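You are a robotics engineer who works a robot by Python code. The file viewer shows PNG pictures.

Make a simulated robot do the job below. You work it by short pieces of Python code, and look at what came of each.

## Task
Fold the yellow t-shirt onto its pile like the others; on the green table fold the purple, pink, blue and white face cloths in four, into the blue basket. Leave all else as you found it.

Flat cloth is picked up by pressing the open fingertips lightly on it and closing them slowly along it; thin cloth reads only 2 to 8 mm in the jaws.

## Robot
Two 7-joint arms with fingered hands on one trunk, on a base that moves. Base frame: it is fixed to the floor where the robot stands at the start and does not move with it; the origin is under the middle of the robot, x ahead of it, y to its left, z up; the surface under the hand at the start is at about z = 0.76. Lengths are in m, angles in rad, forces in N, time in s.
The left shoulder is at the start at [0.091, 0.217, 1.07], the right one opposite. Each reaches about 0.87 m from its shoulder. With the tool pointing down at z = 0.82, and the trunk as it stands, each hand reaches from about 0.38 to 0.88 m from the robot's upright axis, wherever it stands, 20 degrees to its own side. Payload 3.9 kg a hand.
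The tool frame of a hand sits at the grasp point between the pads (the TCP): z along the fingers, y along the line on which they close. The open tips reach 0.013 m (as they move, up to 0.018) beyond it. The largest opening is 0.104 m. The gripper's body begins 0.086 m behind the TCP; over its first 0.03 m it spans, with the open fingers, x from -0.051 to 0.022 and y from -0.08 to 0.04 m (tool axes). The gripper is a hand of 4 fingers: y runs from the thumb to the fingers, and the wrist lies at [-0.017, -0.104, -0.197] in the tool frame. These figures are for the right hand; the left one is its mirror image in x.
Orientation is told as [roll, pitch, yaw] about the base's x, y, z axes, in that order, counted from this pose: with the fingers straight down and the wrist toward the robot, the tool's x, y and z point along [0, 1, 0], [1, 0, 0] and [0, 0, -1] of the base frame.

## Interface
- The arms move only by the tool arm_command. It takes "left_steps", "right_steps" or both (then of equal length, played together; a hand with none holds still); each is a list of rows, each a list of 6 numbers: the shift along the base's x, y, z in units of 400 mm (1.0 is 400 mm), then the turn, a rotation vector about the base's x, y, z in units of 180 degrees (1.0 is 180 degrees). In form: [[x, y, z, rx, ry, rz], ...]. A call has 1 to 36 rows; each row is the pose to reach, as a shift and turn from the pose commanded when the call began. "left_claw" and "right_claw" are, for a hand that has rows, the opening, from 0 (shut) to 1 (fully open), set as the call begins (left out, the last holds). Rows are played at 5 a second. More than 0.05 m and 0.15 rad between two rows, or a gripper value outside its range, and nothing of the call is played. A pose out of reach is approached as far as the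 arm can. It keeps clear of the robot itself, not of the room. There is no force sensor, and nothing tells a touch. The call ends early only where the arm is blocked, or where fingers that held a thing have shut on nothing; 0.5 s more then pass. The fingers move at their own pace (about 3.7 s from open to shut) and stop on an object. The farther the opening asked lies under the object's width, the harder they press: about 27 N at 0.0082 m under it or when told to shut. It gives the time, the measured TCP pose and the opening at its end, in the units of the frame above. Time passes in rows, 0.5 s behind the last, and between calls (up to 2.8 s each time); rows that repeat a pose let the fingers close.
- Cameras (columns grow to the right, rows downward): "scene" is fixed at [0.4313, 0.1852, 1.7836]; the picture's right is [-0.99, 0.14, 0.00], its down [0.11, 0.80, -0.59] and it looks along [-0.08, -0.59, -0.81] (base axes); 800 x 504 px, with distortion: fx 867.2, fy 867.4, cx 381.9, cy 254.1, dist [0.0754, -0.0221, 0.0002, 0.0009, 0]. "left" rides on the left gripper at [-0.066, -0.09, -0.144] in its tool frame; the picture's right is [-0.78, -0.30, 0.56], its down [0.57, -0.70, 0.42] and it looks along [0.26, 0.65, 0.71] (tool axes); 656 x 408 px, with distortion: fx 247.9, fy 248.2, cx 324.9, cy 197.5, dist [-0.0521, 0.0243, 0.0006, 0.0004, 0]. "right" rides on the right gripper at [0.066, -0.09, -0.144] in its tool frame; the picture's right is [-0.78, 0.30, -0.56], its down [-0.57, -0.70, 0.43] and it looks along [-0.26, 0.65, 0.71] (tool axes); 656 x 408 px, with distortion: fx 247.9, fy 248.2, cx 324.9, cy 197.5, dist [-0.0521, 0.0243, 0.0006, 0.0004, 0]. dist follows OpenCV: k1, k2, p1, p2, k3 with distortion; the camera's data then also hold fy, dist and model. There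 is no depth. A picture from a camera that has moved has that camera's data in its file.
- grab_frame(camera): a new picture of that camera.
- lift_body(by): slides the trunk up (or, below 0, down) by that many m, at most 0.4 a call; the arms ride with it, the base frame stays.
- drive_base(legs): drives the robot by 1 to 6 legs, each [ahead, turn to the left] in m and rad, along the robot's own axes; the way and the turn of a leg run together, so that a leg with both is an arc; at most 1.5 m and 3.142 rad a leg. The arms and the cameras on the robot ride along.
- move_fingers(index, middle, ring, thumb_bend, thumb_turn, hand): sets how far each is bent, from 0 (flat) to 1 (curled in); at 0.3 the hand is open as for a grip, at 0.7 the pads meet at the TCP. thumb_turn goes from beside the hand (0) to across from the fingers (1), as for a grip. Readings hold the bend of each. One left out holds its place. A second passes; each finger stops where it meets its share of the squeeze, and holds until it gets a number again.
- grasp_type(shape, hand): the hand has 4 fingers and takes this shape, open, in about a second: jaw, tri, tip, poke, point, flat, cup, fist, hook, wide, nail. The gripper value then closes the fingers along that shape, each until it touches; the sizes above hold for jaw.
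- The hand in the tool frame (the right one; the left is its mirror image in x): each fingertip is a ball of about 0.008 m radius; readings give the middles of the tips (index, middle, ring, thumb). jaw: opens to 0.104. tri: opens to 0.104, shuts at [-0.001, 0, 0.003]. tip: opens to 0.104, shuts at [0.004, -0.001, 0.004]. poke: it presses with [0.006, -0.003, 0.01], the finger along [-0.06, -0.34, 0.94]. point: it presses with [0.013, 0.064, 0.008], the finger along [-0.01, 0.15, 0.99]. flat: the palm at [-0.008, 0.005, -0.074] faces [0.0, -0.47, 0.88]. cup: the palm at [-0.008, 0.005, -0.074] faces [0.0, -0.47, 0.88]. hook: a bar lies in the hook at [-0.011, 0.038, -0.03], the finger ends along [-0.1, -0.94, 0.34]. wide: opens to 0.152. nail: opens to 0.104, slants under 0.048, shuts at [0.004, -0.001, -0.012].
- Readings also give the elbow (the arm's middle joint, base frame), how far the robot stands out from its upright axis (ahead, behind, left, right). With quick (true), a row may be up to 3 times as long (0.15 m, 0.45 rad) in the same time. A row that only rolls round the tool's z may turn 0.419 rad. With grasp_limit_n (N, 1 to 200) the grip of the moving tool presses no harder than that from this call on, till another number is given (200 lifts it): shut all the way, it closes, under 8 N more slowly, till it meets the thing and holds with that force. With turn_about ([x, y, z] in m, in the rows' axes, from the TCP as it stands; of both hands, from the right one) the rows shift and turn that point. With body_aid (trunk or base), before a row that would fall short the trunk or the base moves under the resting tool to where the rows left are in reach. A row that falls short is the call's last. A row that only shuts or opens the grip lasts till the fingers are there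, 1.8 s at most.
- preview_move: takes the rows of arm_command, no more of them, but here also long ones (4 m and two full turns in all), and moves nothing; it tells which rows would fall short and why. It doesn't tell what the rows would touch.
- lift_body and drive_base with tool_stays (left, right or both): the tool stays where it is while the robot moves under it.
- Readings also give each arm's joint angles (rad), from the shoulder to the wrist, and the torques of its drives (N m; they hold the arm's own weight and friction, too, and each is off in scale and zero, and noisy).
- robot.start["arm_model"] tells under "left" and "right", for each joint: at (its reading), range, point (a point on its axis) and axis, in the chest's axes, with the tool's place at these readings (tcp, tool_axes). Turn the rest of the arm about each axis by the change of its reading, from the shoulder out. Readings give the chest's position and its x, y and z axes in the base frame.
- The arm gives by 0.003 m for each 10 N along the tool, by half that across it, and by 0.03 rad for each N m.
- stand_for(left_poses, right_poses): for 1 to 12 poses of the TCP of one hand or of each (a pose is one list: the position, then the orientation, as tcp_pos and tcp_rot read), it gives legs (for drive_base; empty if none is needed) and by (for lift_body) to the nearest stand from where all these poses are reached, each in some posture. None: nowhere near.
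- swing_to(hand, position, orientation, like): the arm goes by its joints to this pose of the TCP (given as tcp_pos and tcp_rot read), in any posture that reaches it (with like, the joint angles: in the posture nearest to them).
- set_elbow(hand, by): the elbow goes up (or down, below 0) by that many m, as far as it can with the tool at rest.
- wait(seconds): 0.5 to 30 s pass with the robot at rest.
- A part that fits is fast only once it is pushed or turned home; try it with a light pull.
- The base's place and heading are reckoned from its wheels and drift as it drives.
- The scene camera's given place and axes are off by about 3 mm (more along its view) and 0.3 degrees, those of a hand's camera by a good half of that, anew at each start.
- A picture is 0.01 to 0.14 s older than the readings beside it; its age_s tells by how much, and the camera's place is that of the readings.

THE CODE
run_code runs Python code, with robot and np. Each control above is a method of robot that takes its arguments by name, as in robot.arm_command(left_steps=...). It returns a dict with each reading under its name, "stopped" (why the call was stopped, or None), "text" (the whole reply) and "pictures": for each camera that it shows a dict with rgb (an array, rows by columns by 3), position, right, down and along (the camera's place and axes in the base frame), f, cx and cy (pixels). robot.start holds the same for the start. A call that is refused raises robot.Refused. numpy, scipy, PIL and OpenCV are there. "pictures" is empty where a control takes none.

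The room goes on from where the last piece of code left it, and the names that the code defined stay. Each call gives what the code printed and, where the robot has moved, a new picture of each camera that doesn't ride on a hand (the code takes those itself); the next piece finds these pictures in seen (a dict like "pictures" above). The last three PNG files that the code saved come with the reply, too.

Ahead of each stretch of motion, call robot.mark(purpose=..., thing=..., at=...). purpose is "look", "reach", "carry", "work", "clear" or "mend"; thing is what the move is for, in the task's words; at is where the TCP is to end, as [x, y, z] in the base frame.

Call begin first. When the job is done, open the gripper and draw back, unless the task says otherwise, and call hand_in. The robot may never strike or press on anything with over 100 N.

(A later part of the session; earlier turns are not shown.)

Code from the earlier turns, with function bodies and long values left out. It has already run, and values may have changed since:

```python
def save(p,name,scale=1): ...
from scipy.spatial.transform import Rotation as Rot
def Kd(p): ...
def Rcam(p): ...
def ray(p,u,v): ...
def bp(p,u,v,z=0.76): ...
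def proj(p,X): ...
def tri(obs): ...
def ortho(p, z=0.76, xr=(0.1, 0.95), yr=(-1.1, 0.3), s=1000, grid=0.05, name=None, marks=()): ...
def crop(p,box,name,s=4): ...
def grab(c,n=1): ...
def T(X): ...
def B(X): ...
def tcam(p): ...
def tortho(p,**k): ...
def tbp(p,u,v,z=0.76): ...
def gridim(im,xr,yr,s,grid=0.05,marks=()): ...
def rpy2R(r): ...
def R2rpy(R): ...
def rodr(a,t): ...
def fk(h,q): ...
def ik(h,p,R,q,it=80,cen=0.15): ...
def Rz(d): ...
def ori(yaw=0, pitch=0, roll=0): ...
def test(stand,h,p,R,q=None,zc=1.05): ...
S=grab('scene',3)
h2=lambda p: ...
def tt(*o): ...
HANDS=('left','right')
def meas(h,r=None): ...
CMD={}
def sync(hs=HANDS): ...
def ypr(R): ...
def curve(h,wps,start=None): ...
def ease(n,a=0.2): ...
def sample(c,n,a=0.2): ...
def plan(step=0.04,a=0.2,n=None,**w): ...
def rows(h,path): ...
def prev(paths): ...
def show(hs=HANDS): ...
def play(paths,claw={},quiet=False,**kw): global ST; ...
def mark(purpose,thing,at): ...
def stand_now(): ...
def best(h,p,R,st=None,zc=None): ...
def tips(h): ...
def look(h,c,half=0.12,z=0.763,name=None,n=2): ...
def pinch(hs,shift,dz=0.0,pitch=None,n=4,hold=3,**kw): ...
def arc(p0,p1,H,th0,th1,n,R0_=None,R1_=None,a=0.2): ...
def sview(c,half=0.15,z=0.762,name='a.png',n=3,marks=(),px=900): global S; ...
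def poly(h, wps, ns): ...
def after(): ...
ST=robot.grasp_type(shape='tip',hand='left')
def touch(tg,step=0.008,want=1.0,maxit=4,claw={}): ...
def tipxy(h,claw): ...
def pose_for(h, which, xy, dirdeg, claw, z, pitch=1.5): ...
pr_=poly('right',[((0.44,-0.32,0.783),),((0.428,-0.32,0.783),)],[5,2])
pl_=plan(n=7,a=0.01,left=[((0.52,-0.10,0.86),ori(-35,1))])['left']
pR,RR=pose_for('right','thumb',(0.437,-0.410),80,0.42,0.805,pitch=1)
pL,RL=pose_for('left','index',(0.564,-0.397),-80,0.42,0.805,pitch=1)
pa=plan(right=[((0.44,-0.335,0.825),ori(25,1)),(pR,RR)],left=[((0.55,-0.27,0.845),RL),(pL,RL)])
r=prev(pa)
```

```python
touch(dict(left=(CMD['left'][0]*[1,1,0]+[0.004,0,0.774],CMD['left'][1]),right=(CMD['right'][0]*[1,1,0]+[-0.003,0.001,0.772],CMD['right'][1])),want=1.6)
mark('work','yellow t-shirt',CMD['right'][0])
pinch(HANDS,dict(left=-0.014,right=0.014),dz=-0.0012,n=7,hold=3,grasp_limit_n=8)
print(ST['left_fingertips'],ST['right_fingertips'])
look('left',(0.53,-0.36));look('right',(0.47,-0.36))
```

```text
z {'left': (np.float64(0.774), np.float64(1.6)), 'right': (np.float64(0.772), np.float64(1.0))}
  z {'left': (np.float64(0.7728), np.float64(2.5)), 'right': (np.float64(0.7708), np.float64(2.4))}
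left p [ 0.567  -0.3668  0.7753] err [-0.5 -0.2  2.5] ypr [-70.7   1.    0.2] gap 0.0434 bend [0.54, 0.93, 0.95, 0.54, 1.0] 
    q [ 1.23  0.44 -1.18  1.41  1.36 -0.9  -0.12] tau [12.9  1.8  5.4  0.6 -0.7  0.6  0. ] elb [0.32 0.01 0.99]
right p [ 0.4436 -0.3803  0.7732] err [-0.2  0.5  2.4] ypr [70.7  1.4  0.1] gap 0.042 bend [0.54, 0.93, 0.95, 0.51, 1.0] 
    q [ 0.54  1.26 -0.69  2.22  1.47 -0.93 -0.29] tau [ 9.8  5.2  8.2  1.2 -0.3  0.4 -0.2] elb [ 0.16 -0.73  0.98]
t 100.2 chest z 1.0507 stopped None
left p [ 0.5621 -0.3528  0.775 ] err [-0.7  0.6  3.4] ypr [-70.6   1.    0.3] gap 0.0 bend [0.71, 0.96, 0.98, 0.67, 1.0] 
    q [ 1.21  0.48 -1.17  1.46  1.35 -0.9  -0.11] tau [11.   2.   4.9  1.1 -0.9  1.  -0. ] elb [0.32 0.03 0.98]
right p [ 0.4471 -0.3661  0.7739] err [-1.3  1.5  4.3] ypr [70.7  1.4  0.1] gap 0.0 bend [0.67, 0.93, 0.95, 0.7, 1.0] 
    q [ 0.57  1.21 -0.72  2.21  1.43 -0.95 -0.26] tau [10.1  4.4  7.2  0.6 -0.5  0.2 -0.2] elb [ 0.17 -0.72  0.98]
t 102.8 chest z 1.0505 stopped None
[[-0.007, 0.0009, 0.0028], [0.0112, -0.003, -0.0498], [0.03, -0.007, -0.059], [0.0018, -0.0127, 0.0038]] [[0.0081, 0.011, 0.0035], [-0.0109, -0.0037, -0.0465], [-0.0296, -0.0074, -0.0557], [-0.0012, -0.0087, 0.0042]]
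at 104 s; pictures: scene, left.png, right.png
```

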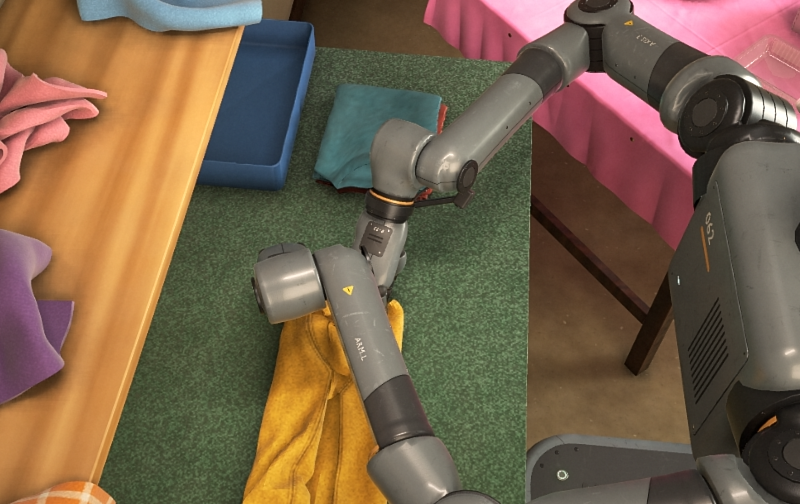

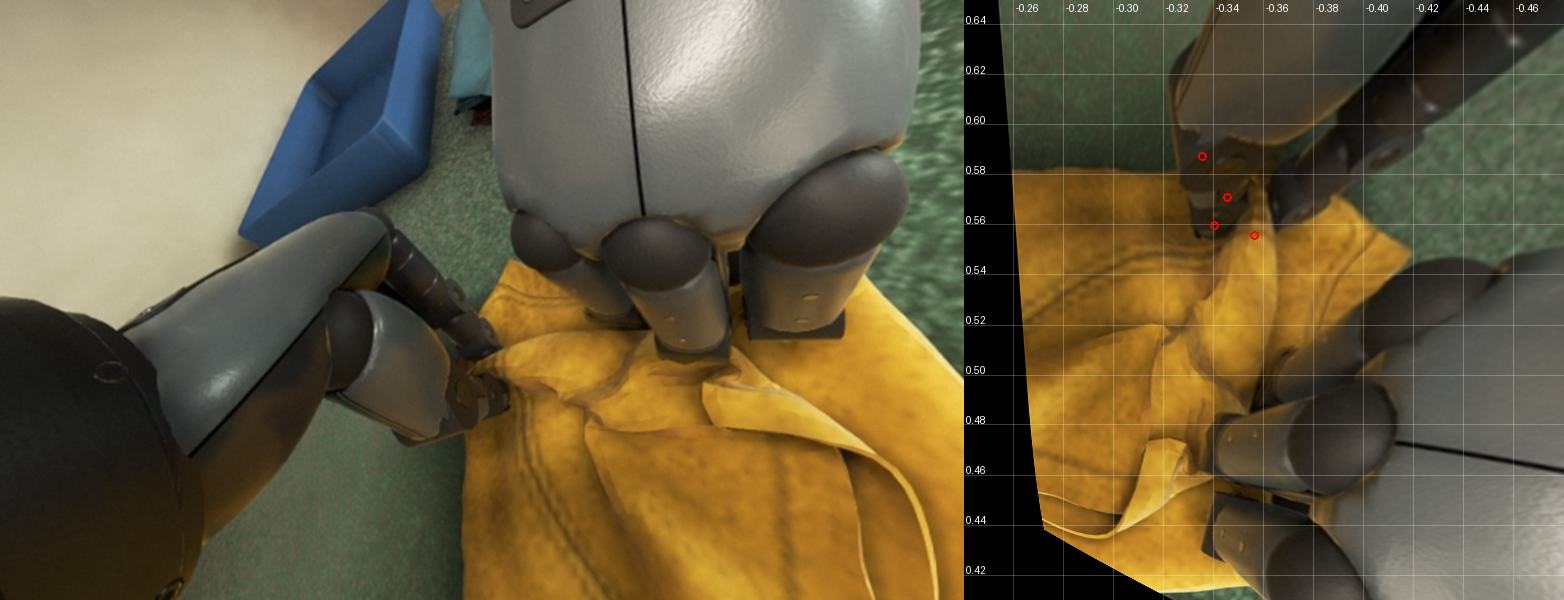

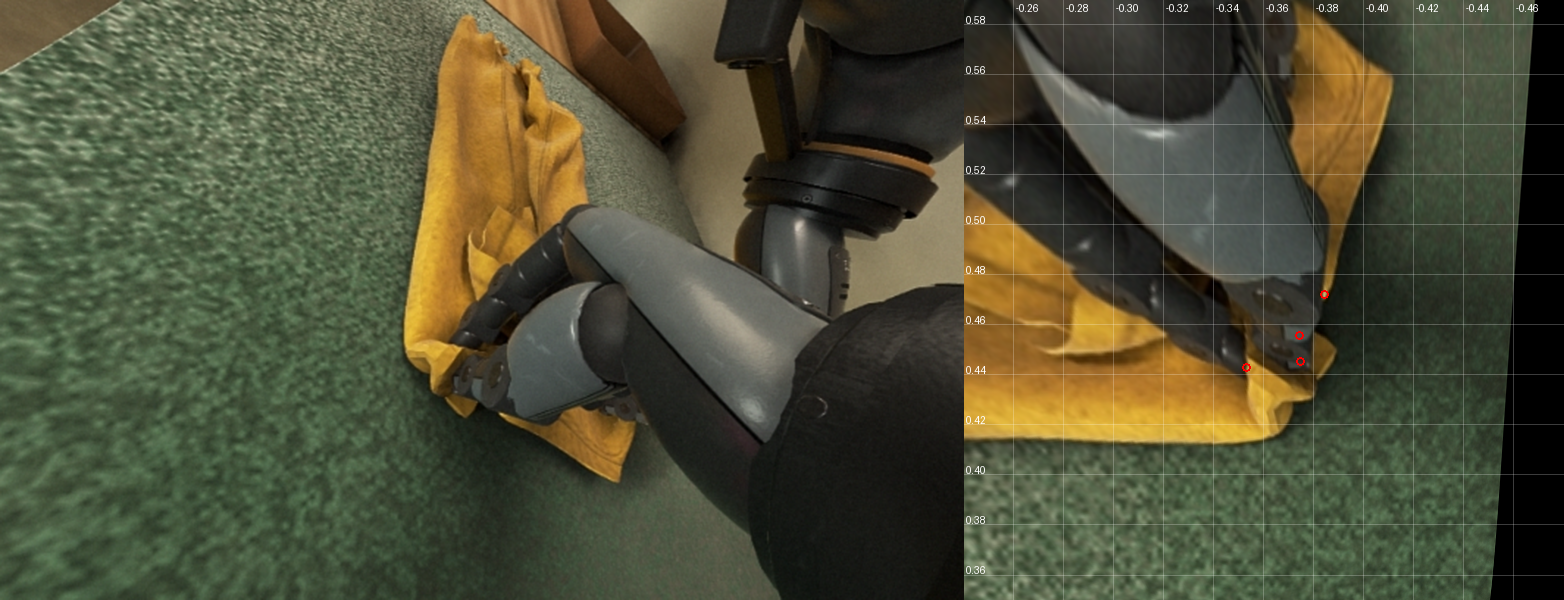

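```python
def Rv(d): return Rot.from_euler('x',d,degrees=True).as_matrix()   # about v
def Ru(d): return Rot.from_euler('y',d,degrees=True).as_matrix()   # about u; d<0 leans the wrist toward the robot
RL=CMD['left'][1];RR=CMD['right'][1]
pa={'right':poly('right',[((0.447,-0.36,0.787),),((0.45,-0.225,0.922),Ru(-5)@RR),((0.45,-0.20,0.935),)],[2,7,2]),
    'left':poly('left',[((0.562,-0.347,0.787),),((0.566,-0.218,0.916),Ru(-11)@RL),((0.566,-0.194,0.928),)],[2,7,2])}
r=prev(pa)
if 'every row' in r['text']:
    mark('work','yellow t-shirt',(0.453,-0.03,0.80))
    play(pa)
    print(ST['left_fingertips'],ST['right_fingertips'])
    look('left',(0.5,-0.15),0.2);look('right',(0.5,-0.12),0.2)
```

```text
preview 11 rows: every row is in reach
left fingertips at the last pose, as now bent (base frame): [[0.493, -0.331, 0.924], [0.499, -0.322, 0.986], [0.517, -0.317, 0.995], [0.5, -0.316, 0.924]]
right fingertips at the last pose, as now bent (base frame): [[0.385, -0.294, 0.93], [0.388, -0.314, 0.99], [0.401, -0.328, 0.999], [0.383, -0.311, 0.932]]
right p [ 0.4494 -0.1997  0.9351] err [-0.6  0.3  0.1] ypr [71.1  2.7 -4.6] gap 0.0 bend [0.68, 1.0, 1.0, 0.7, 1.0] 
    q [ 1.1   0.84 -0.81  2.18  1.29 -1.24  0.22] tau [14.9  2.7 10.8  0.4 -0.7  1.  -0.1] elb [ 0.3  -0.62  1.  ]
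left p [ 0.5663 -0.1935  0.9285] err [0.3 0.5 0.5] ypr [-71.4   4.6  10.3] gap 0.0 bend [0.71, 1.0, 1.0, 0.67, 1.0] 
    q [ 1.19  1.02 -0.91  1.88  1.54 -1.03 -0.24] tau [12.4  3.7  6.8 -0.2 -1.2  1.   0. ] elb [0.27 0.16 1.05]
t 106.3 chest z 1.0512 stopped None
[[-0.0063, 0.0004, 0.0043], [0.0109, -0.001, -0.0574], [0.0299, -0.0047, -0.0649], [0.0018, -0.0127, 0.0038]] [[0.007, 0.0086, 0.0045], [-0.0105, -0.0021, -0.0578], [-0.03, -0.0052, -0.0651], [-0.0022, -0.0061, 0.0032]]
at 106 s; pictures: scene, left.png, right.png
```

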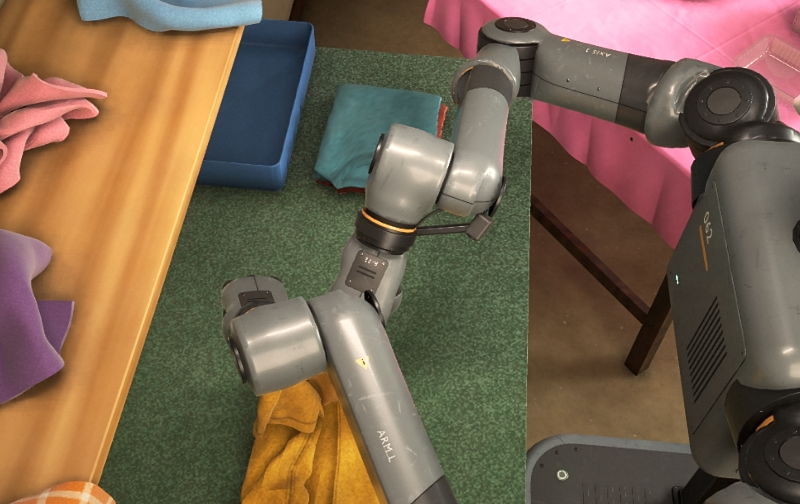

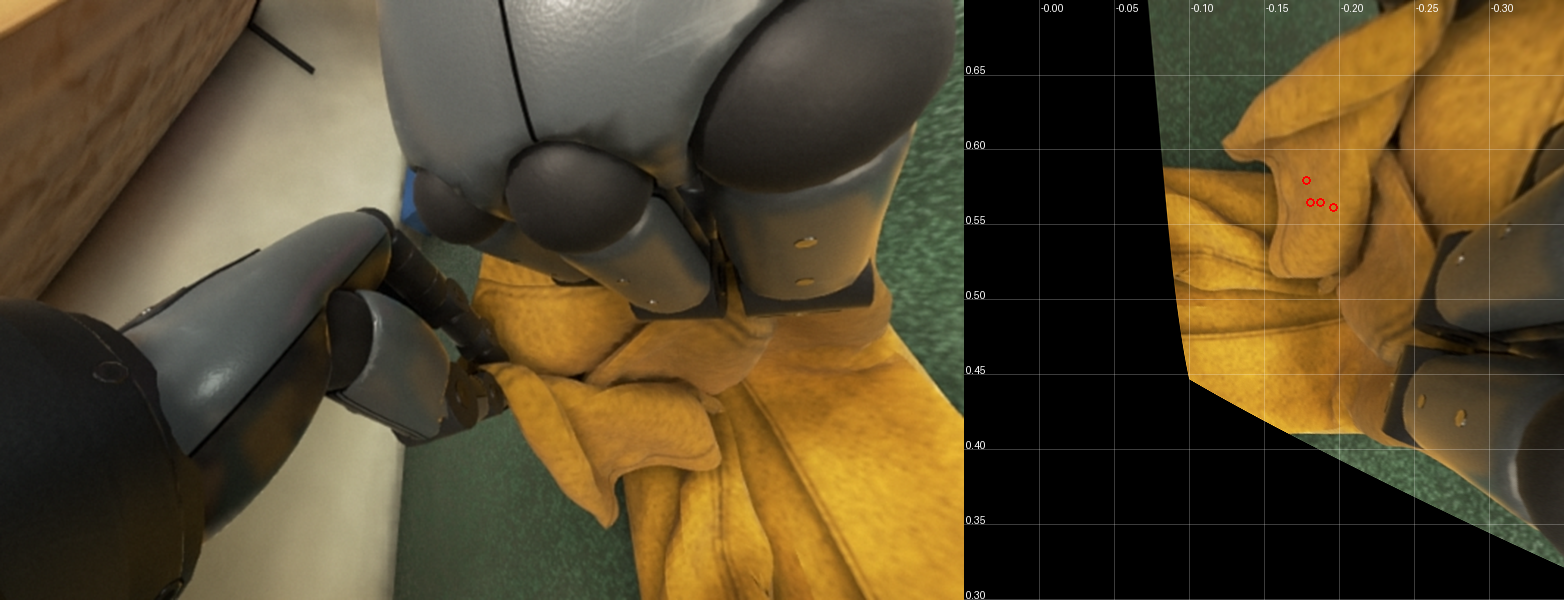

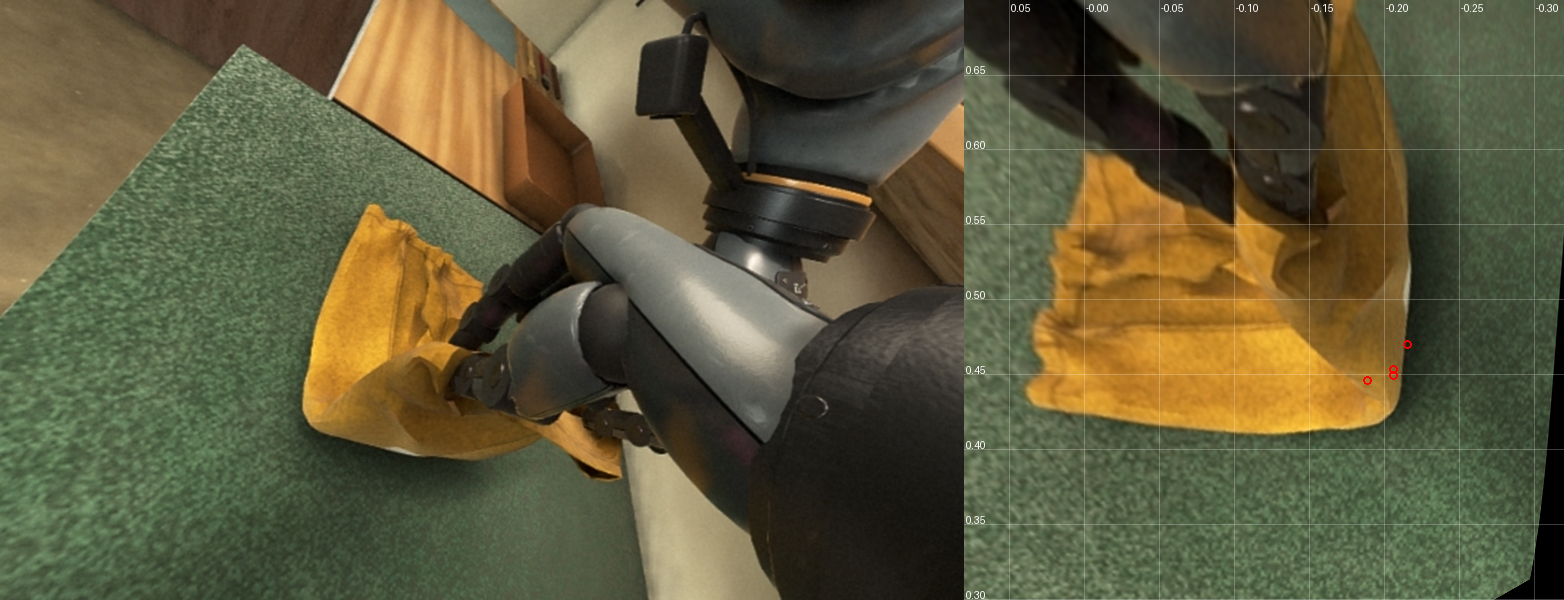

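```python
pa={'right':poly('right',[((0.45,-0.18,0.93),),((0.453,-0.07,0.822),Ru(-2)@RR),((0.453,-0.04,0.802),RR)],[1,7,3]),
    'left':poly('left',[((0.567,-0.174,0.924),),((0.573,-0.068,0.82),Ru(-5)@RL),((0.574,-0.038,0.802),Ru(-2)@RL)],[1,7,3])}
r=prev(pa)
if 'every row' in r['text']:
    play(pa)
    look('left',(0.5,-0.08),0.15,z=0.77);look('right',(0.5,-0.06),0.15,z=0.77)
    sview((0.5,-0.17),0.15,z=0.77)
```

```text
preview 11 rows: every row is in reach
left fingertips at the last pose, as now bent (base frame): [[0.54, -0.182, 0.798], [0.555, -0.176, 0.86], [0.573, -0.171, 0.867], [0.546, -0.166, 0.799]]
right fingertips at the last pose, as now bent (base frame): [[0.428, -0.14, 0.797], [0.436, -0.16, 0.859], [0.45, -0.173, 0.867], [0.427, -0.158, 0.799]]
right p [ 0.4529 -0.0395  0.802 ] err [-0.1  0.5  0. ] ypr [70.9  0.9 -0.2] gap 0.0 bend [0.68, 1.0, 1.0, 0.7, 1.0] 
    q [ 1.14  0.34 -1.14  1.7   0.99 -1.06  0.31] tau [15.9  0.8 10.8  2.5 -0.5  1.  -0.1] elb [ 0.32 -0.48  0.95]
left p [ 0.5737 -0.0384  0.8018] err [-0.3 -0.4 -0.2] ypr [-70.9   1.7   1.8] gap 0.0 bend [0.71, 1.0, 1.0, 0.67, 1.0] 
    q [ 0.93  1.14 -0.86  1.64  1.81 -1.05 -0.73] tau [12.6  6.   7.   0.3 -0.7  0.8  0.1] elb [0.22 0.2  1.01]
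t 109.1 chest z 1.0508 stopped None
at 111 s; pictures: scene, left.png, right.png, a.png
```

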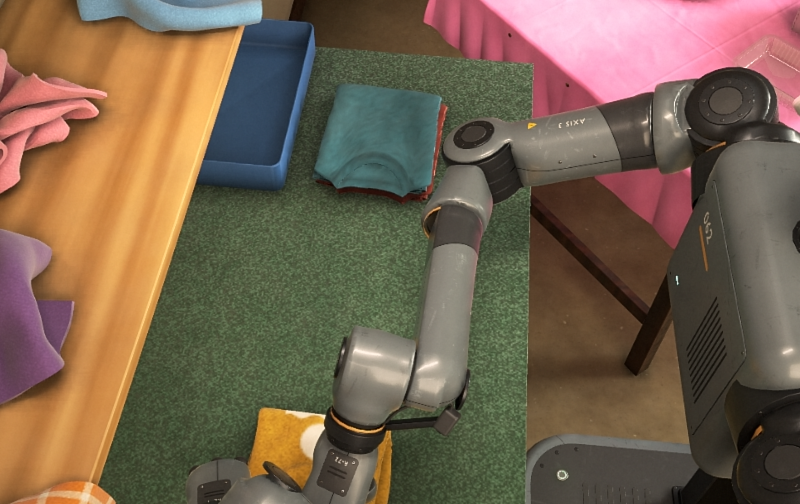

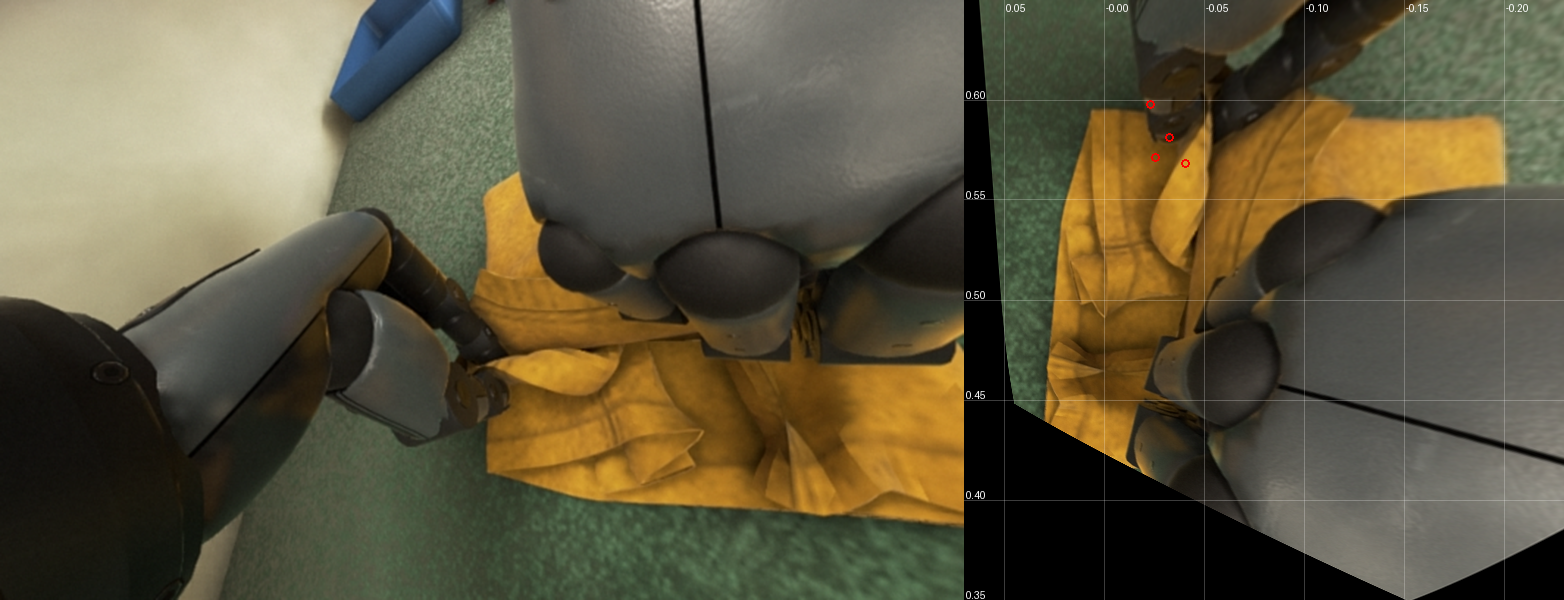

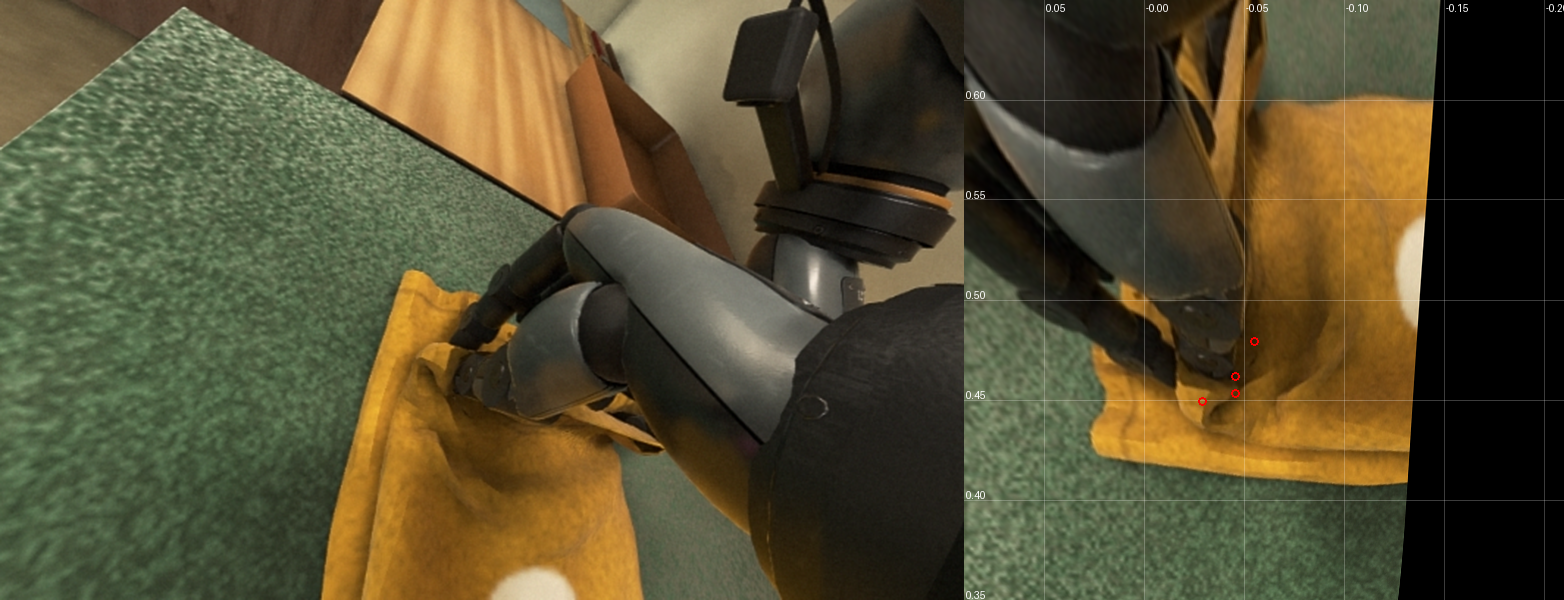

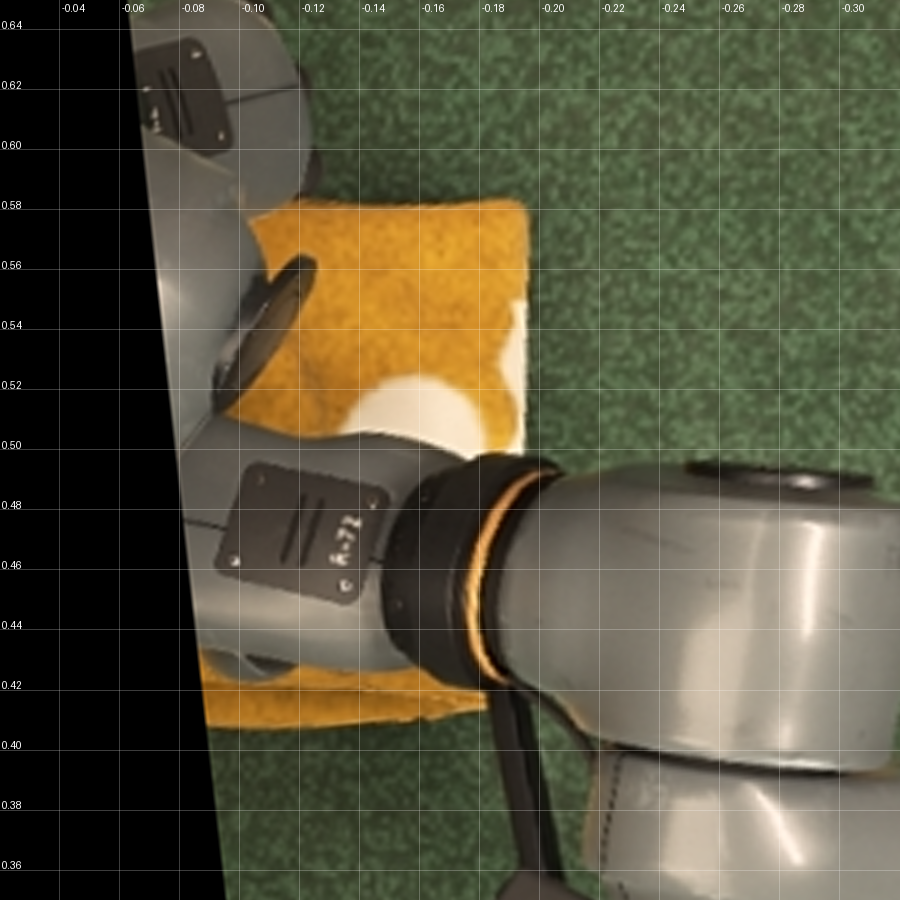

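```python
mark('clear','yellow t-shirt',(0.45,0.05,0.84))
pa={'right':poly('right',[((0.45,-0.027,0.794),)],[2]),'left':poly('left',[((0.574,-0.027,0.796),RL)],[2])}
play(pa,quiet=True)
pa={'right':poly('right',[((0.452,-0.008,0.790),),((0.455,0.04,0.790),),((0.45,0.045,0.84),)],[5,5,3]),
    'left':poly('left',[((0.574,-0.008,0.793),),((0.57,0.045,0.793),),((0.565,0.06,0.84),)],[5,5,3])}
r=prev(pa)
if 'every row' in r['text']:
    play(pa,claw=dict(left=0.36,right=0.36))
    look('left',(0.5,-0.06),0.15,z=0.775);look('right',(0.5,-0.04),0.15,z=0.775)
    sview((0.5,-0.17),0.15,z=0.775)
```

```text
preview 13 rows: every row is in reach
left fingertips at the last pose, as now bent (base frame): [[0.555, -0.085, 0.836], [0.573, -0.079, 0.897], [0.591, -0.074, 0.904], [0.562, -0.069, 0.837]]
right fingertips at the last pose, as now bent (base frame): [[0.446, -0.057, 0.835], [0.454, -0.077, 0.897], [0.468, -0.09, 0.905], [0.445, -0.075, 0.837]]
right p [0.4499 0.0452 0.8407] err [-0.1  0.2  0.7] ypr [70.9  1.2  0. ] gap 0.0382 bend [0.56, 0.93, 0.95, 0.56, 1.0] 
    q [ 1.31  0.09 -1.12  1.42  1.04 -1.08  0.32] tau [16.6  0.7 10.5  1.8 -0.7  0.9 -0.1] elb [ 0.33 -0.4   0.98]
left p [0.5649 0.0599 0.8399] err [-0.1 -0.1 -0.1] ypr [-71.    0.9   0. ] gap 0.0355 bend [0.56, 0.93, 0.95, 0.56, 1.0] 
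    q [ 0.92  1.26 -0.76  1.51  1.99 -1.24 -0.92] tau [11.5  6.5  6.6 -0.7 -0.3  0.5  0. ] elb [0.2  0.22 1.03]
t 115.4 chest z 1.0496 stopped None
at 116 s; pictures: scene, left.png, right.png, a.png
```

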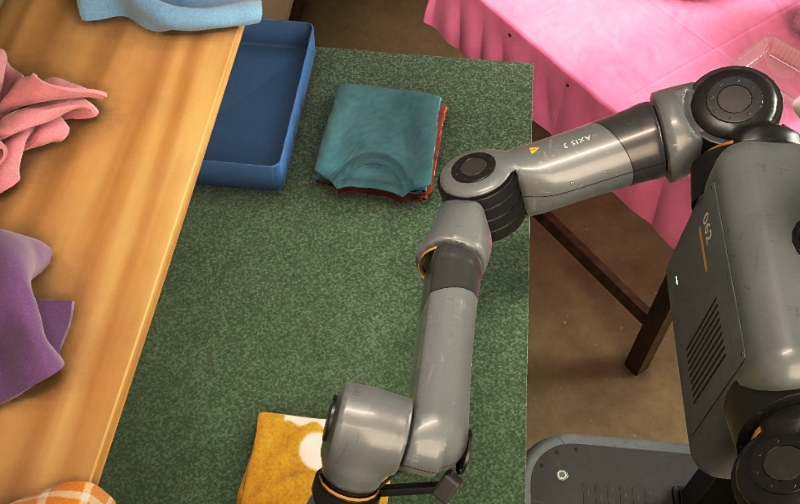

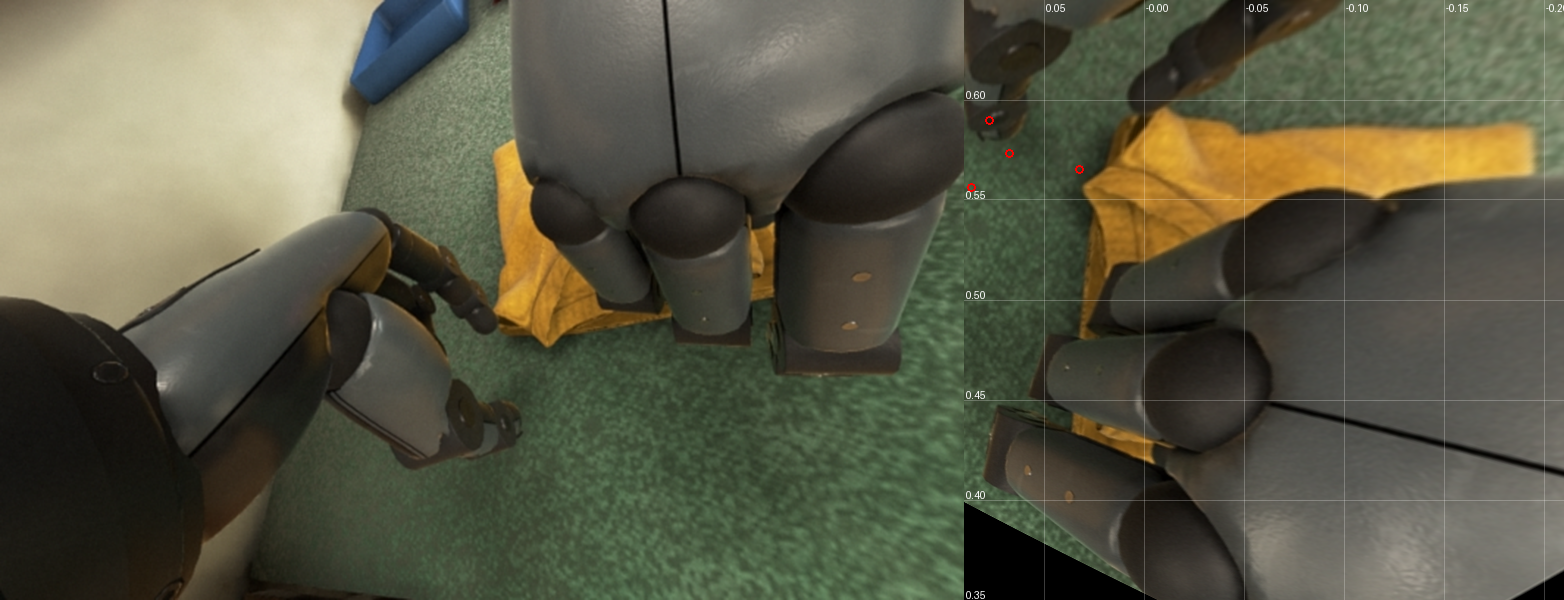

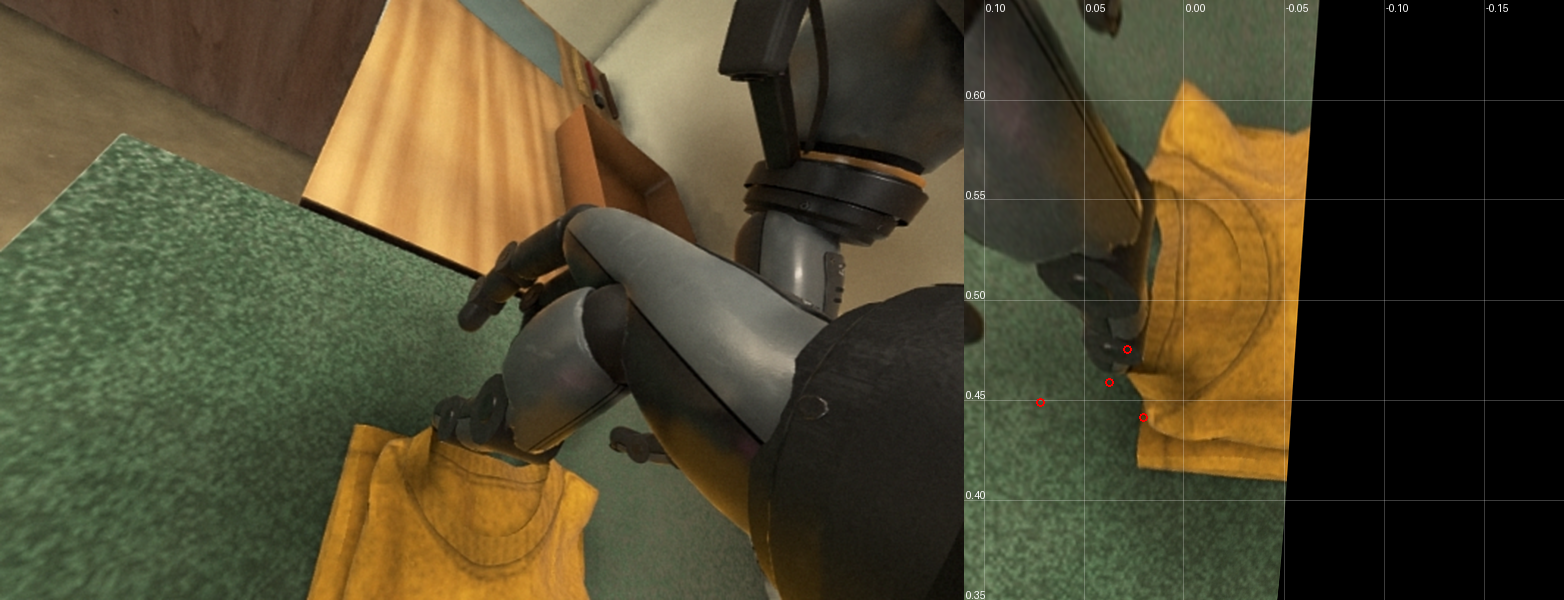

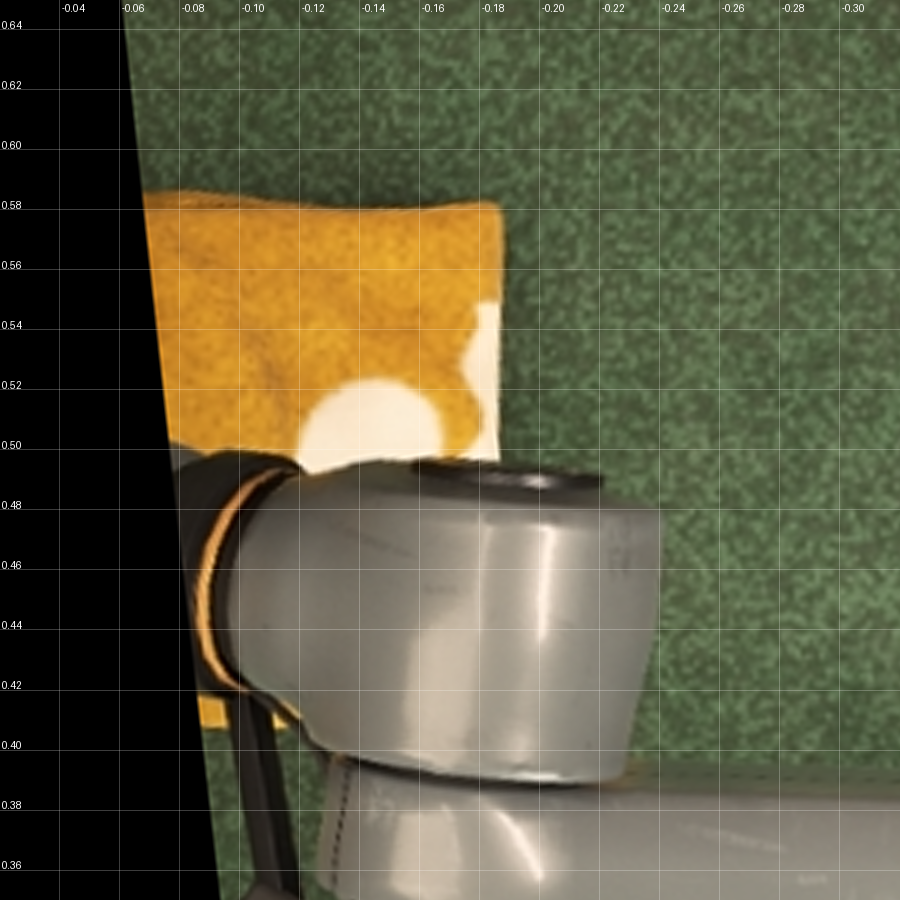

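```python
for z in [0.2,0.3,0.4]: print(z,tbp(S,527,470,z),tbp(S,600,433,z))
s0,zc=stand_now()
for hd in [-25,-32,-40,-48]:
    st=(s0[0],s0[1],hd); out=[]
    for h,p,R in [('right',(0.44,-0.16,0.775),ori(70)),('left',(0.56,-0.16,0.775),ori(-70)),('right',(0.425,-0.57,0.98),Ru(-5)@ori(60)),('left',(0.545,-0.57,0.98),Ru(-12)@ori(-70)),('right',(0.425,-0.755,0.81),ori(70)),('right',(0.425,-0.755,0.81),ori(45)),('left',(0.545,-0.755,0.81),ori(-70)),('left',(0.545,-0.755,0.81),ori(-70,10))]:
        out.append(float(best(h,p,R,st)[0]))
    print(hd,out)
```

```text
0.2 [ 0.1703 -0.3954  0.2   ] [ 0.0299 -0.4882  0.2   ]
0.3 [ 0.183  -0.3523  0.3   ] [ 0.0515 -0.4393  0.3   ]
0.4 [ 0.1957 -0.3092  0.4   ] [ 0.0731 -0.3903  0.4   ]
-25 [0.55, 0.45, 0.65, 0.9, 0.48, 0.72, -0.75, -0.1]
-32 [0.4, 0.4, 0.67, 0.76, 0.45, 0.71, 0.14, 0.57]
-40 [0.22, 0.35, 0.65, 0.62, 0.33, 0.67, 0.72, 0.83]
-48 [0.02, 0.31, 0.63, 0.49, -0.37, 0.63, 1.0, 1.06]
at 116 s; pictures: none, as the robot has not moved
```

```python
pR,RR=pose_for('right','thumb',(0.432,-0.197),80,0.42,0.825,pitch=4)
pL,RL=pose_for('left','index',(0.562,-0.191),-80,0.42,0.825,pitch=-2.5)
pa=plan(right=[((0.445,-0.06,0.845),RR),(pR,RR)],left=[((0.562,-0.05,0.845),RL),(pL,RL)])
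r=prev(pa)
if 'every row' in r['text']:
    mark('reach','yellow t-shirt',pR)
    play(pa,claw=dict(left=0.42,right=0.42))
    keep=dict(CMD)
    ST=robot.drive_base(legs=[[0,np.radians(-38)]],tool_stays='both')
    print(ST['text'][:300]); after(); print(tips('left'),tips('right'))
    look('left',(0.52,-0.16),z=0.772);look('right',(0.48,-0.13),z=0.772)
    sview((0.5,-0.17),0.15,z=0.772)
```

```text
preview 7 rows: every row is in reach
left fingertips at the last pose, as now bent (base frame): [[0.497, -0.322, 0.819], [0.514, -0.294, 0.87], [0.533, -0.289, 0.88], [0.501, -0.268, 0.823]]
right fingertips at the last pose, as now bent (base frame): [[0.392, -0.248, 0.823], [0.39, -0.286, 0.871], [0.404, -0.299, 0.879], [0.371, -0.296, 0.82]]
right p [ 0.4413 -0.1689  0.8255] err [-0.4  0.2  0.5] ypr [70.8  4.   0. ] gap 0.0432 bend [0.54, 0.93, 0.95, 0.54, 1.0] 
    q [ 0.94  0.74 -0.99  2.11  1.08 -1.07  0.22] tau [15.5  1.9 10.4  2.  -0.6  0.8 -0. ] elb [ 0.28 -0.61  0.95]
left p [ 0.5617 -0.1605  0.8253] err [0.2 0.3 0.3] ypr [-71.   -2.4  -0.1] gap 0.0406 bend [0.53, 0.93, 0.95, 0.54, 1.0] 
    q [ 1.11  0.96 -1.    1.72  1.63 -1.08 -0.36] tau [12.   4.1  7.6  0.8 -0.7  1.   0. ] elb [0.27 0.15 1.02]
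t 117.5 chest z 1.0494 stopped None
clock: 123.7
left_tcp_pos: [0.504, -0.2924, 0.8252]
left_tcp_rot: [-0.002, 0.04, -1.488]
left_finger_gap: 0.0406
left_shape: tip
left_bend: [0.53, 0.93, 0.95, 0.54, 1.0]
left_fingertips: [[-0.0089, 0.0288, 0.0049], [0.0103, -0.0036, -0.0447], [0.0293, -0.0075, -0.0543], [0.0001, -0.0301, 0.0024]]
le
stand [ -0.0378  -0.2505 -36.5734] 1.0498
left p [ 0.561  -0.1574  0.8252] err [0. 0. 0.] ypr [-70.8  -2.3  -0.1] gap 0.0406 bend [0.53, 0.93, 0.95, 0.54, 1.0] 
    q [ 0.62  2.21 -0.98  2.15  2.41 -0.56 -0.74] tau [ 4.   7.3  5.4 -3.  -0.7  0.6  0.1] elb [0.29 0.1  1.2 ]
right p [ 0.441  -0.1662  0.8246] err [0. 0. 0.] ypr [70.9  3.9  0.2] gap 0.0432 bend [0.54, 0.93, 0.95, 0.54, 1.0] 
    q [ 1.32 -0.1  -1.15  1.44  1.34 -1.04 -0.21] tau [13.8  0.2 10.4  2.2 -0.4  1.  -0.1] elb [ 0.17 -0.54  0.98]
t 123.7 chest z 1.0498 stopped None
[[ 0.562  -0.1873  0.8192]
 [ 0.5702 -0.1523  0.87  ]
 [ 0.587  -0.1427  0.8797]
 [ 0.5512 -0.1289  0.824 ]] [[ 0.4417 -0.1369  0.8224]
 [ 0.4491 -0.176   0.8703]
 [ 0.4659 -0.1856  0.8774]
 [ 0.4312 -0.195   0.8189]]
at 124 s; pictures: scene, left.png, right.png, a.png
```

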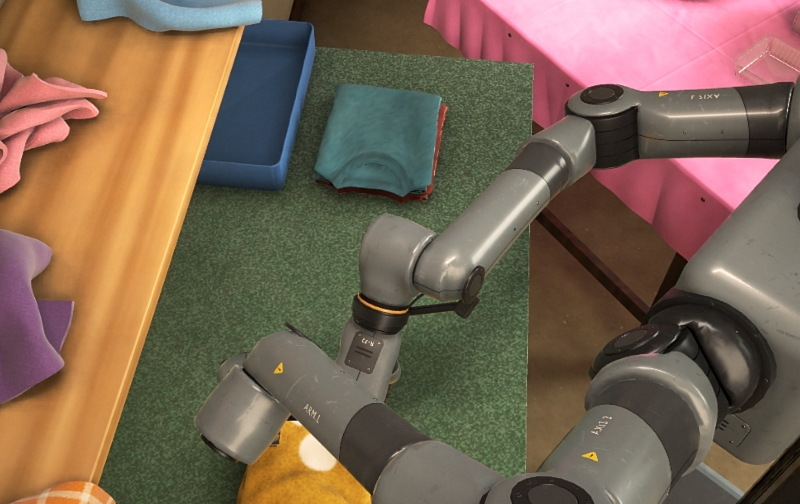

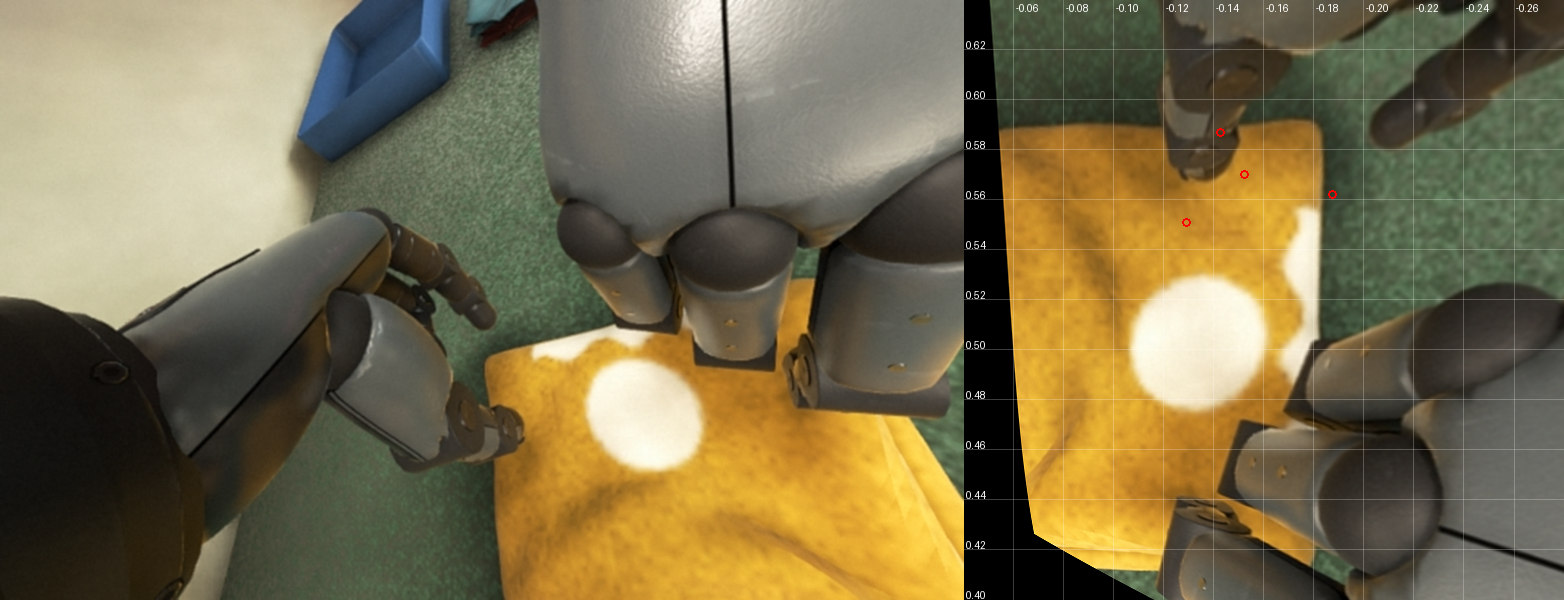

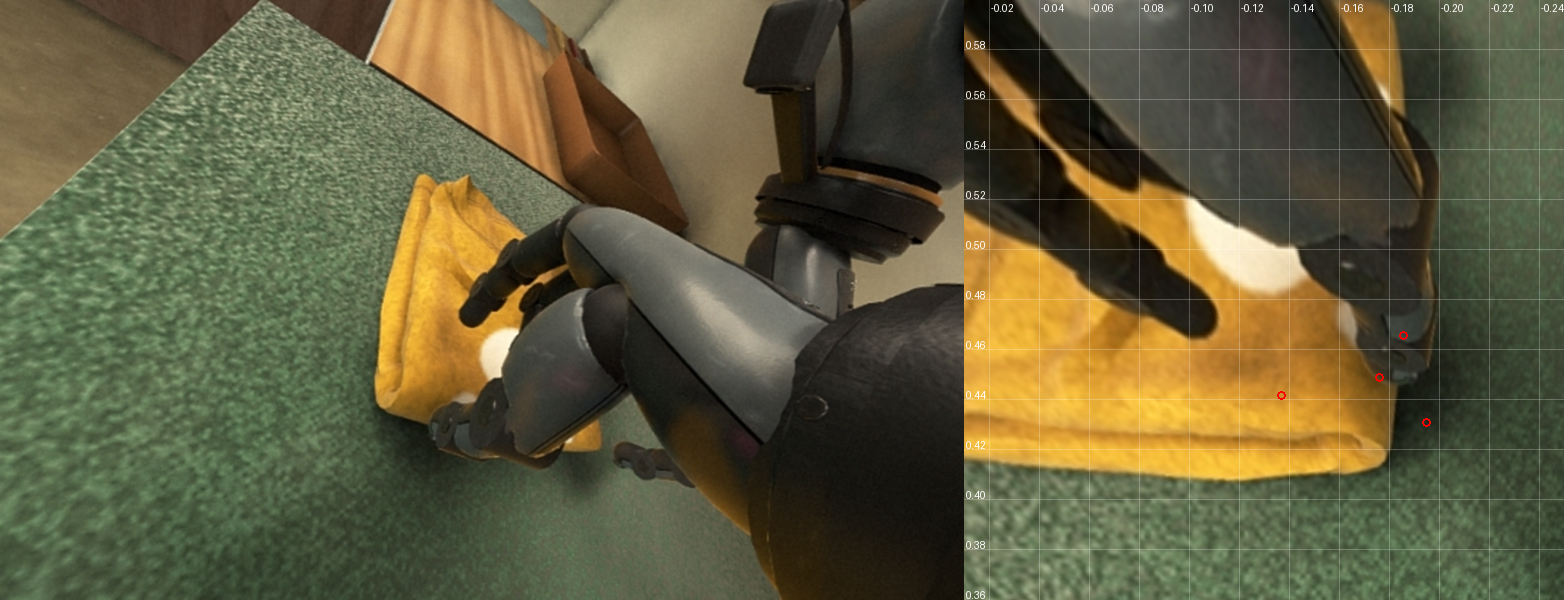

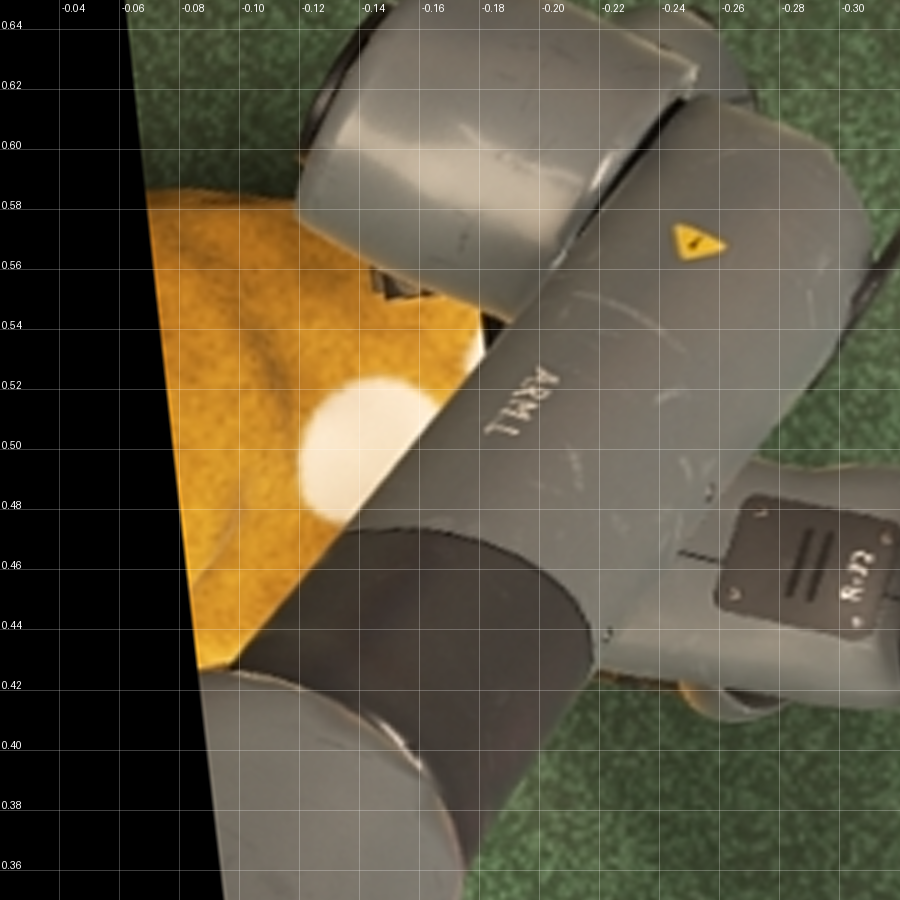

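```python
mark('reach','yellow t-shirt',(0.443,-0.15,0.773))
touch(dict(left=(CMD['left'][0]*[1,1,0]+[0.008,-0.002,0.776],CMD['left'][1]),right=(CMD['right'][0]*[1,1,0]+[0.002,0.005,0.773],CMD['right'][1])),want=1.6,step=0.012)
pinch(HANDS,dict(left=-0.012,right=0.012),dz=-0.001,n=7,hold=3,grasp_limit_n=10)
print(ST['left_fingertips'],ST['right_fingertips'])
look('left',(0.52,-0.14),z=0.772);look('right',(0.48,-0.11),z=0.772)
```

```text
z {'left': (np.float64(0.776), np.float64(3.5)), 'right': (np.float64(0.773), np.float64(3.8))}
left p [ 0.5687 -0.1596  0.7795] err [-0.3 -0.2  3.5] ypr [-70.8  -2.6   0. ] gap 0.0415 bend [0.53, 0.93, 0.95, 0.53, 1.0] 
    q [ 0.55  2.09 -1.    2.11  2.29 -0.48 -0.71] tau [ 3.   6.9  3.8 -1.6 -0.8  0.3 -0.1] elb [0.31 0.09 1.18]
right p [ 0.4426 -0.1608  0.7768] err [-0.4  0.4  3.8] ypr [70.9  4.4  0. ] gap 0.0427 bend [0.55, 0.93, 0.95, 0.54, 1.0] 
    q [ 1.42 -0.08 -1.34  1.38  1.47 -0.82 -0.22] tau [11.6  1.1  7.2  0.7 -0.3  0.  -0.1] elb [ 0.18 -0.54  1.  ]
t 125.4 chest z 1.0499 stopped None
left p [ 0.5644 -0.1485  0.7801] err [-0.7 -0.4  5.1] ypr [-70.7  -2.5   0.1] gap 0.0 bend [0.7, 0.97, 0.99, 0.65, 1.0] 
    q [ 0.56  2.12 -1.03  2.11  2.36 -0.48 -0.78] tau [ 3.3  7.3  4.1 -1.8 -0.9  0.5 -0. ] elb [0.3  0.1  1.18]
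right p [ 0.446  -0.1497  0.7777] err [-1.   0.2  5.7] ypr [71.1  4.6  0. ] gap 0.0113 bend [0.64, 0.94, 0.96, 0.71, 1.0] 
    q [ 1.6  -0.09 -1.45  1.34  1.68 -0.67 -0.23] tau [12.4  1.6  6.2 -0.7 -0.3 -0.1 -0.1] elb [ 0.19 -0.52  1.04]
t 128.1 chest z 1.0488 stopped None
[[-0.007, 0.0016, 0.0037], [0.0116, -0.0033, -0.0522], [0.0298, -0.0056, -0.0595], [0.0015, -0.0171, 0.0031]] [[0.0075, 0.0165, 0.003], [-0.011, -0.0041, -0.0476], [-0.0297, -0.0064, -0.056], [-0.0002, -0.0041, 0.002]]
at 130 s; pictures: scene, left.png, right.png
```

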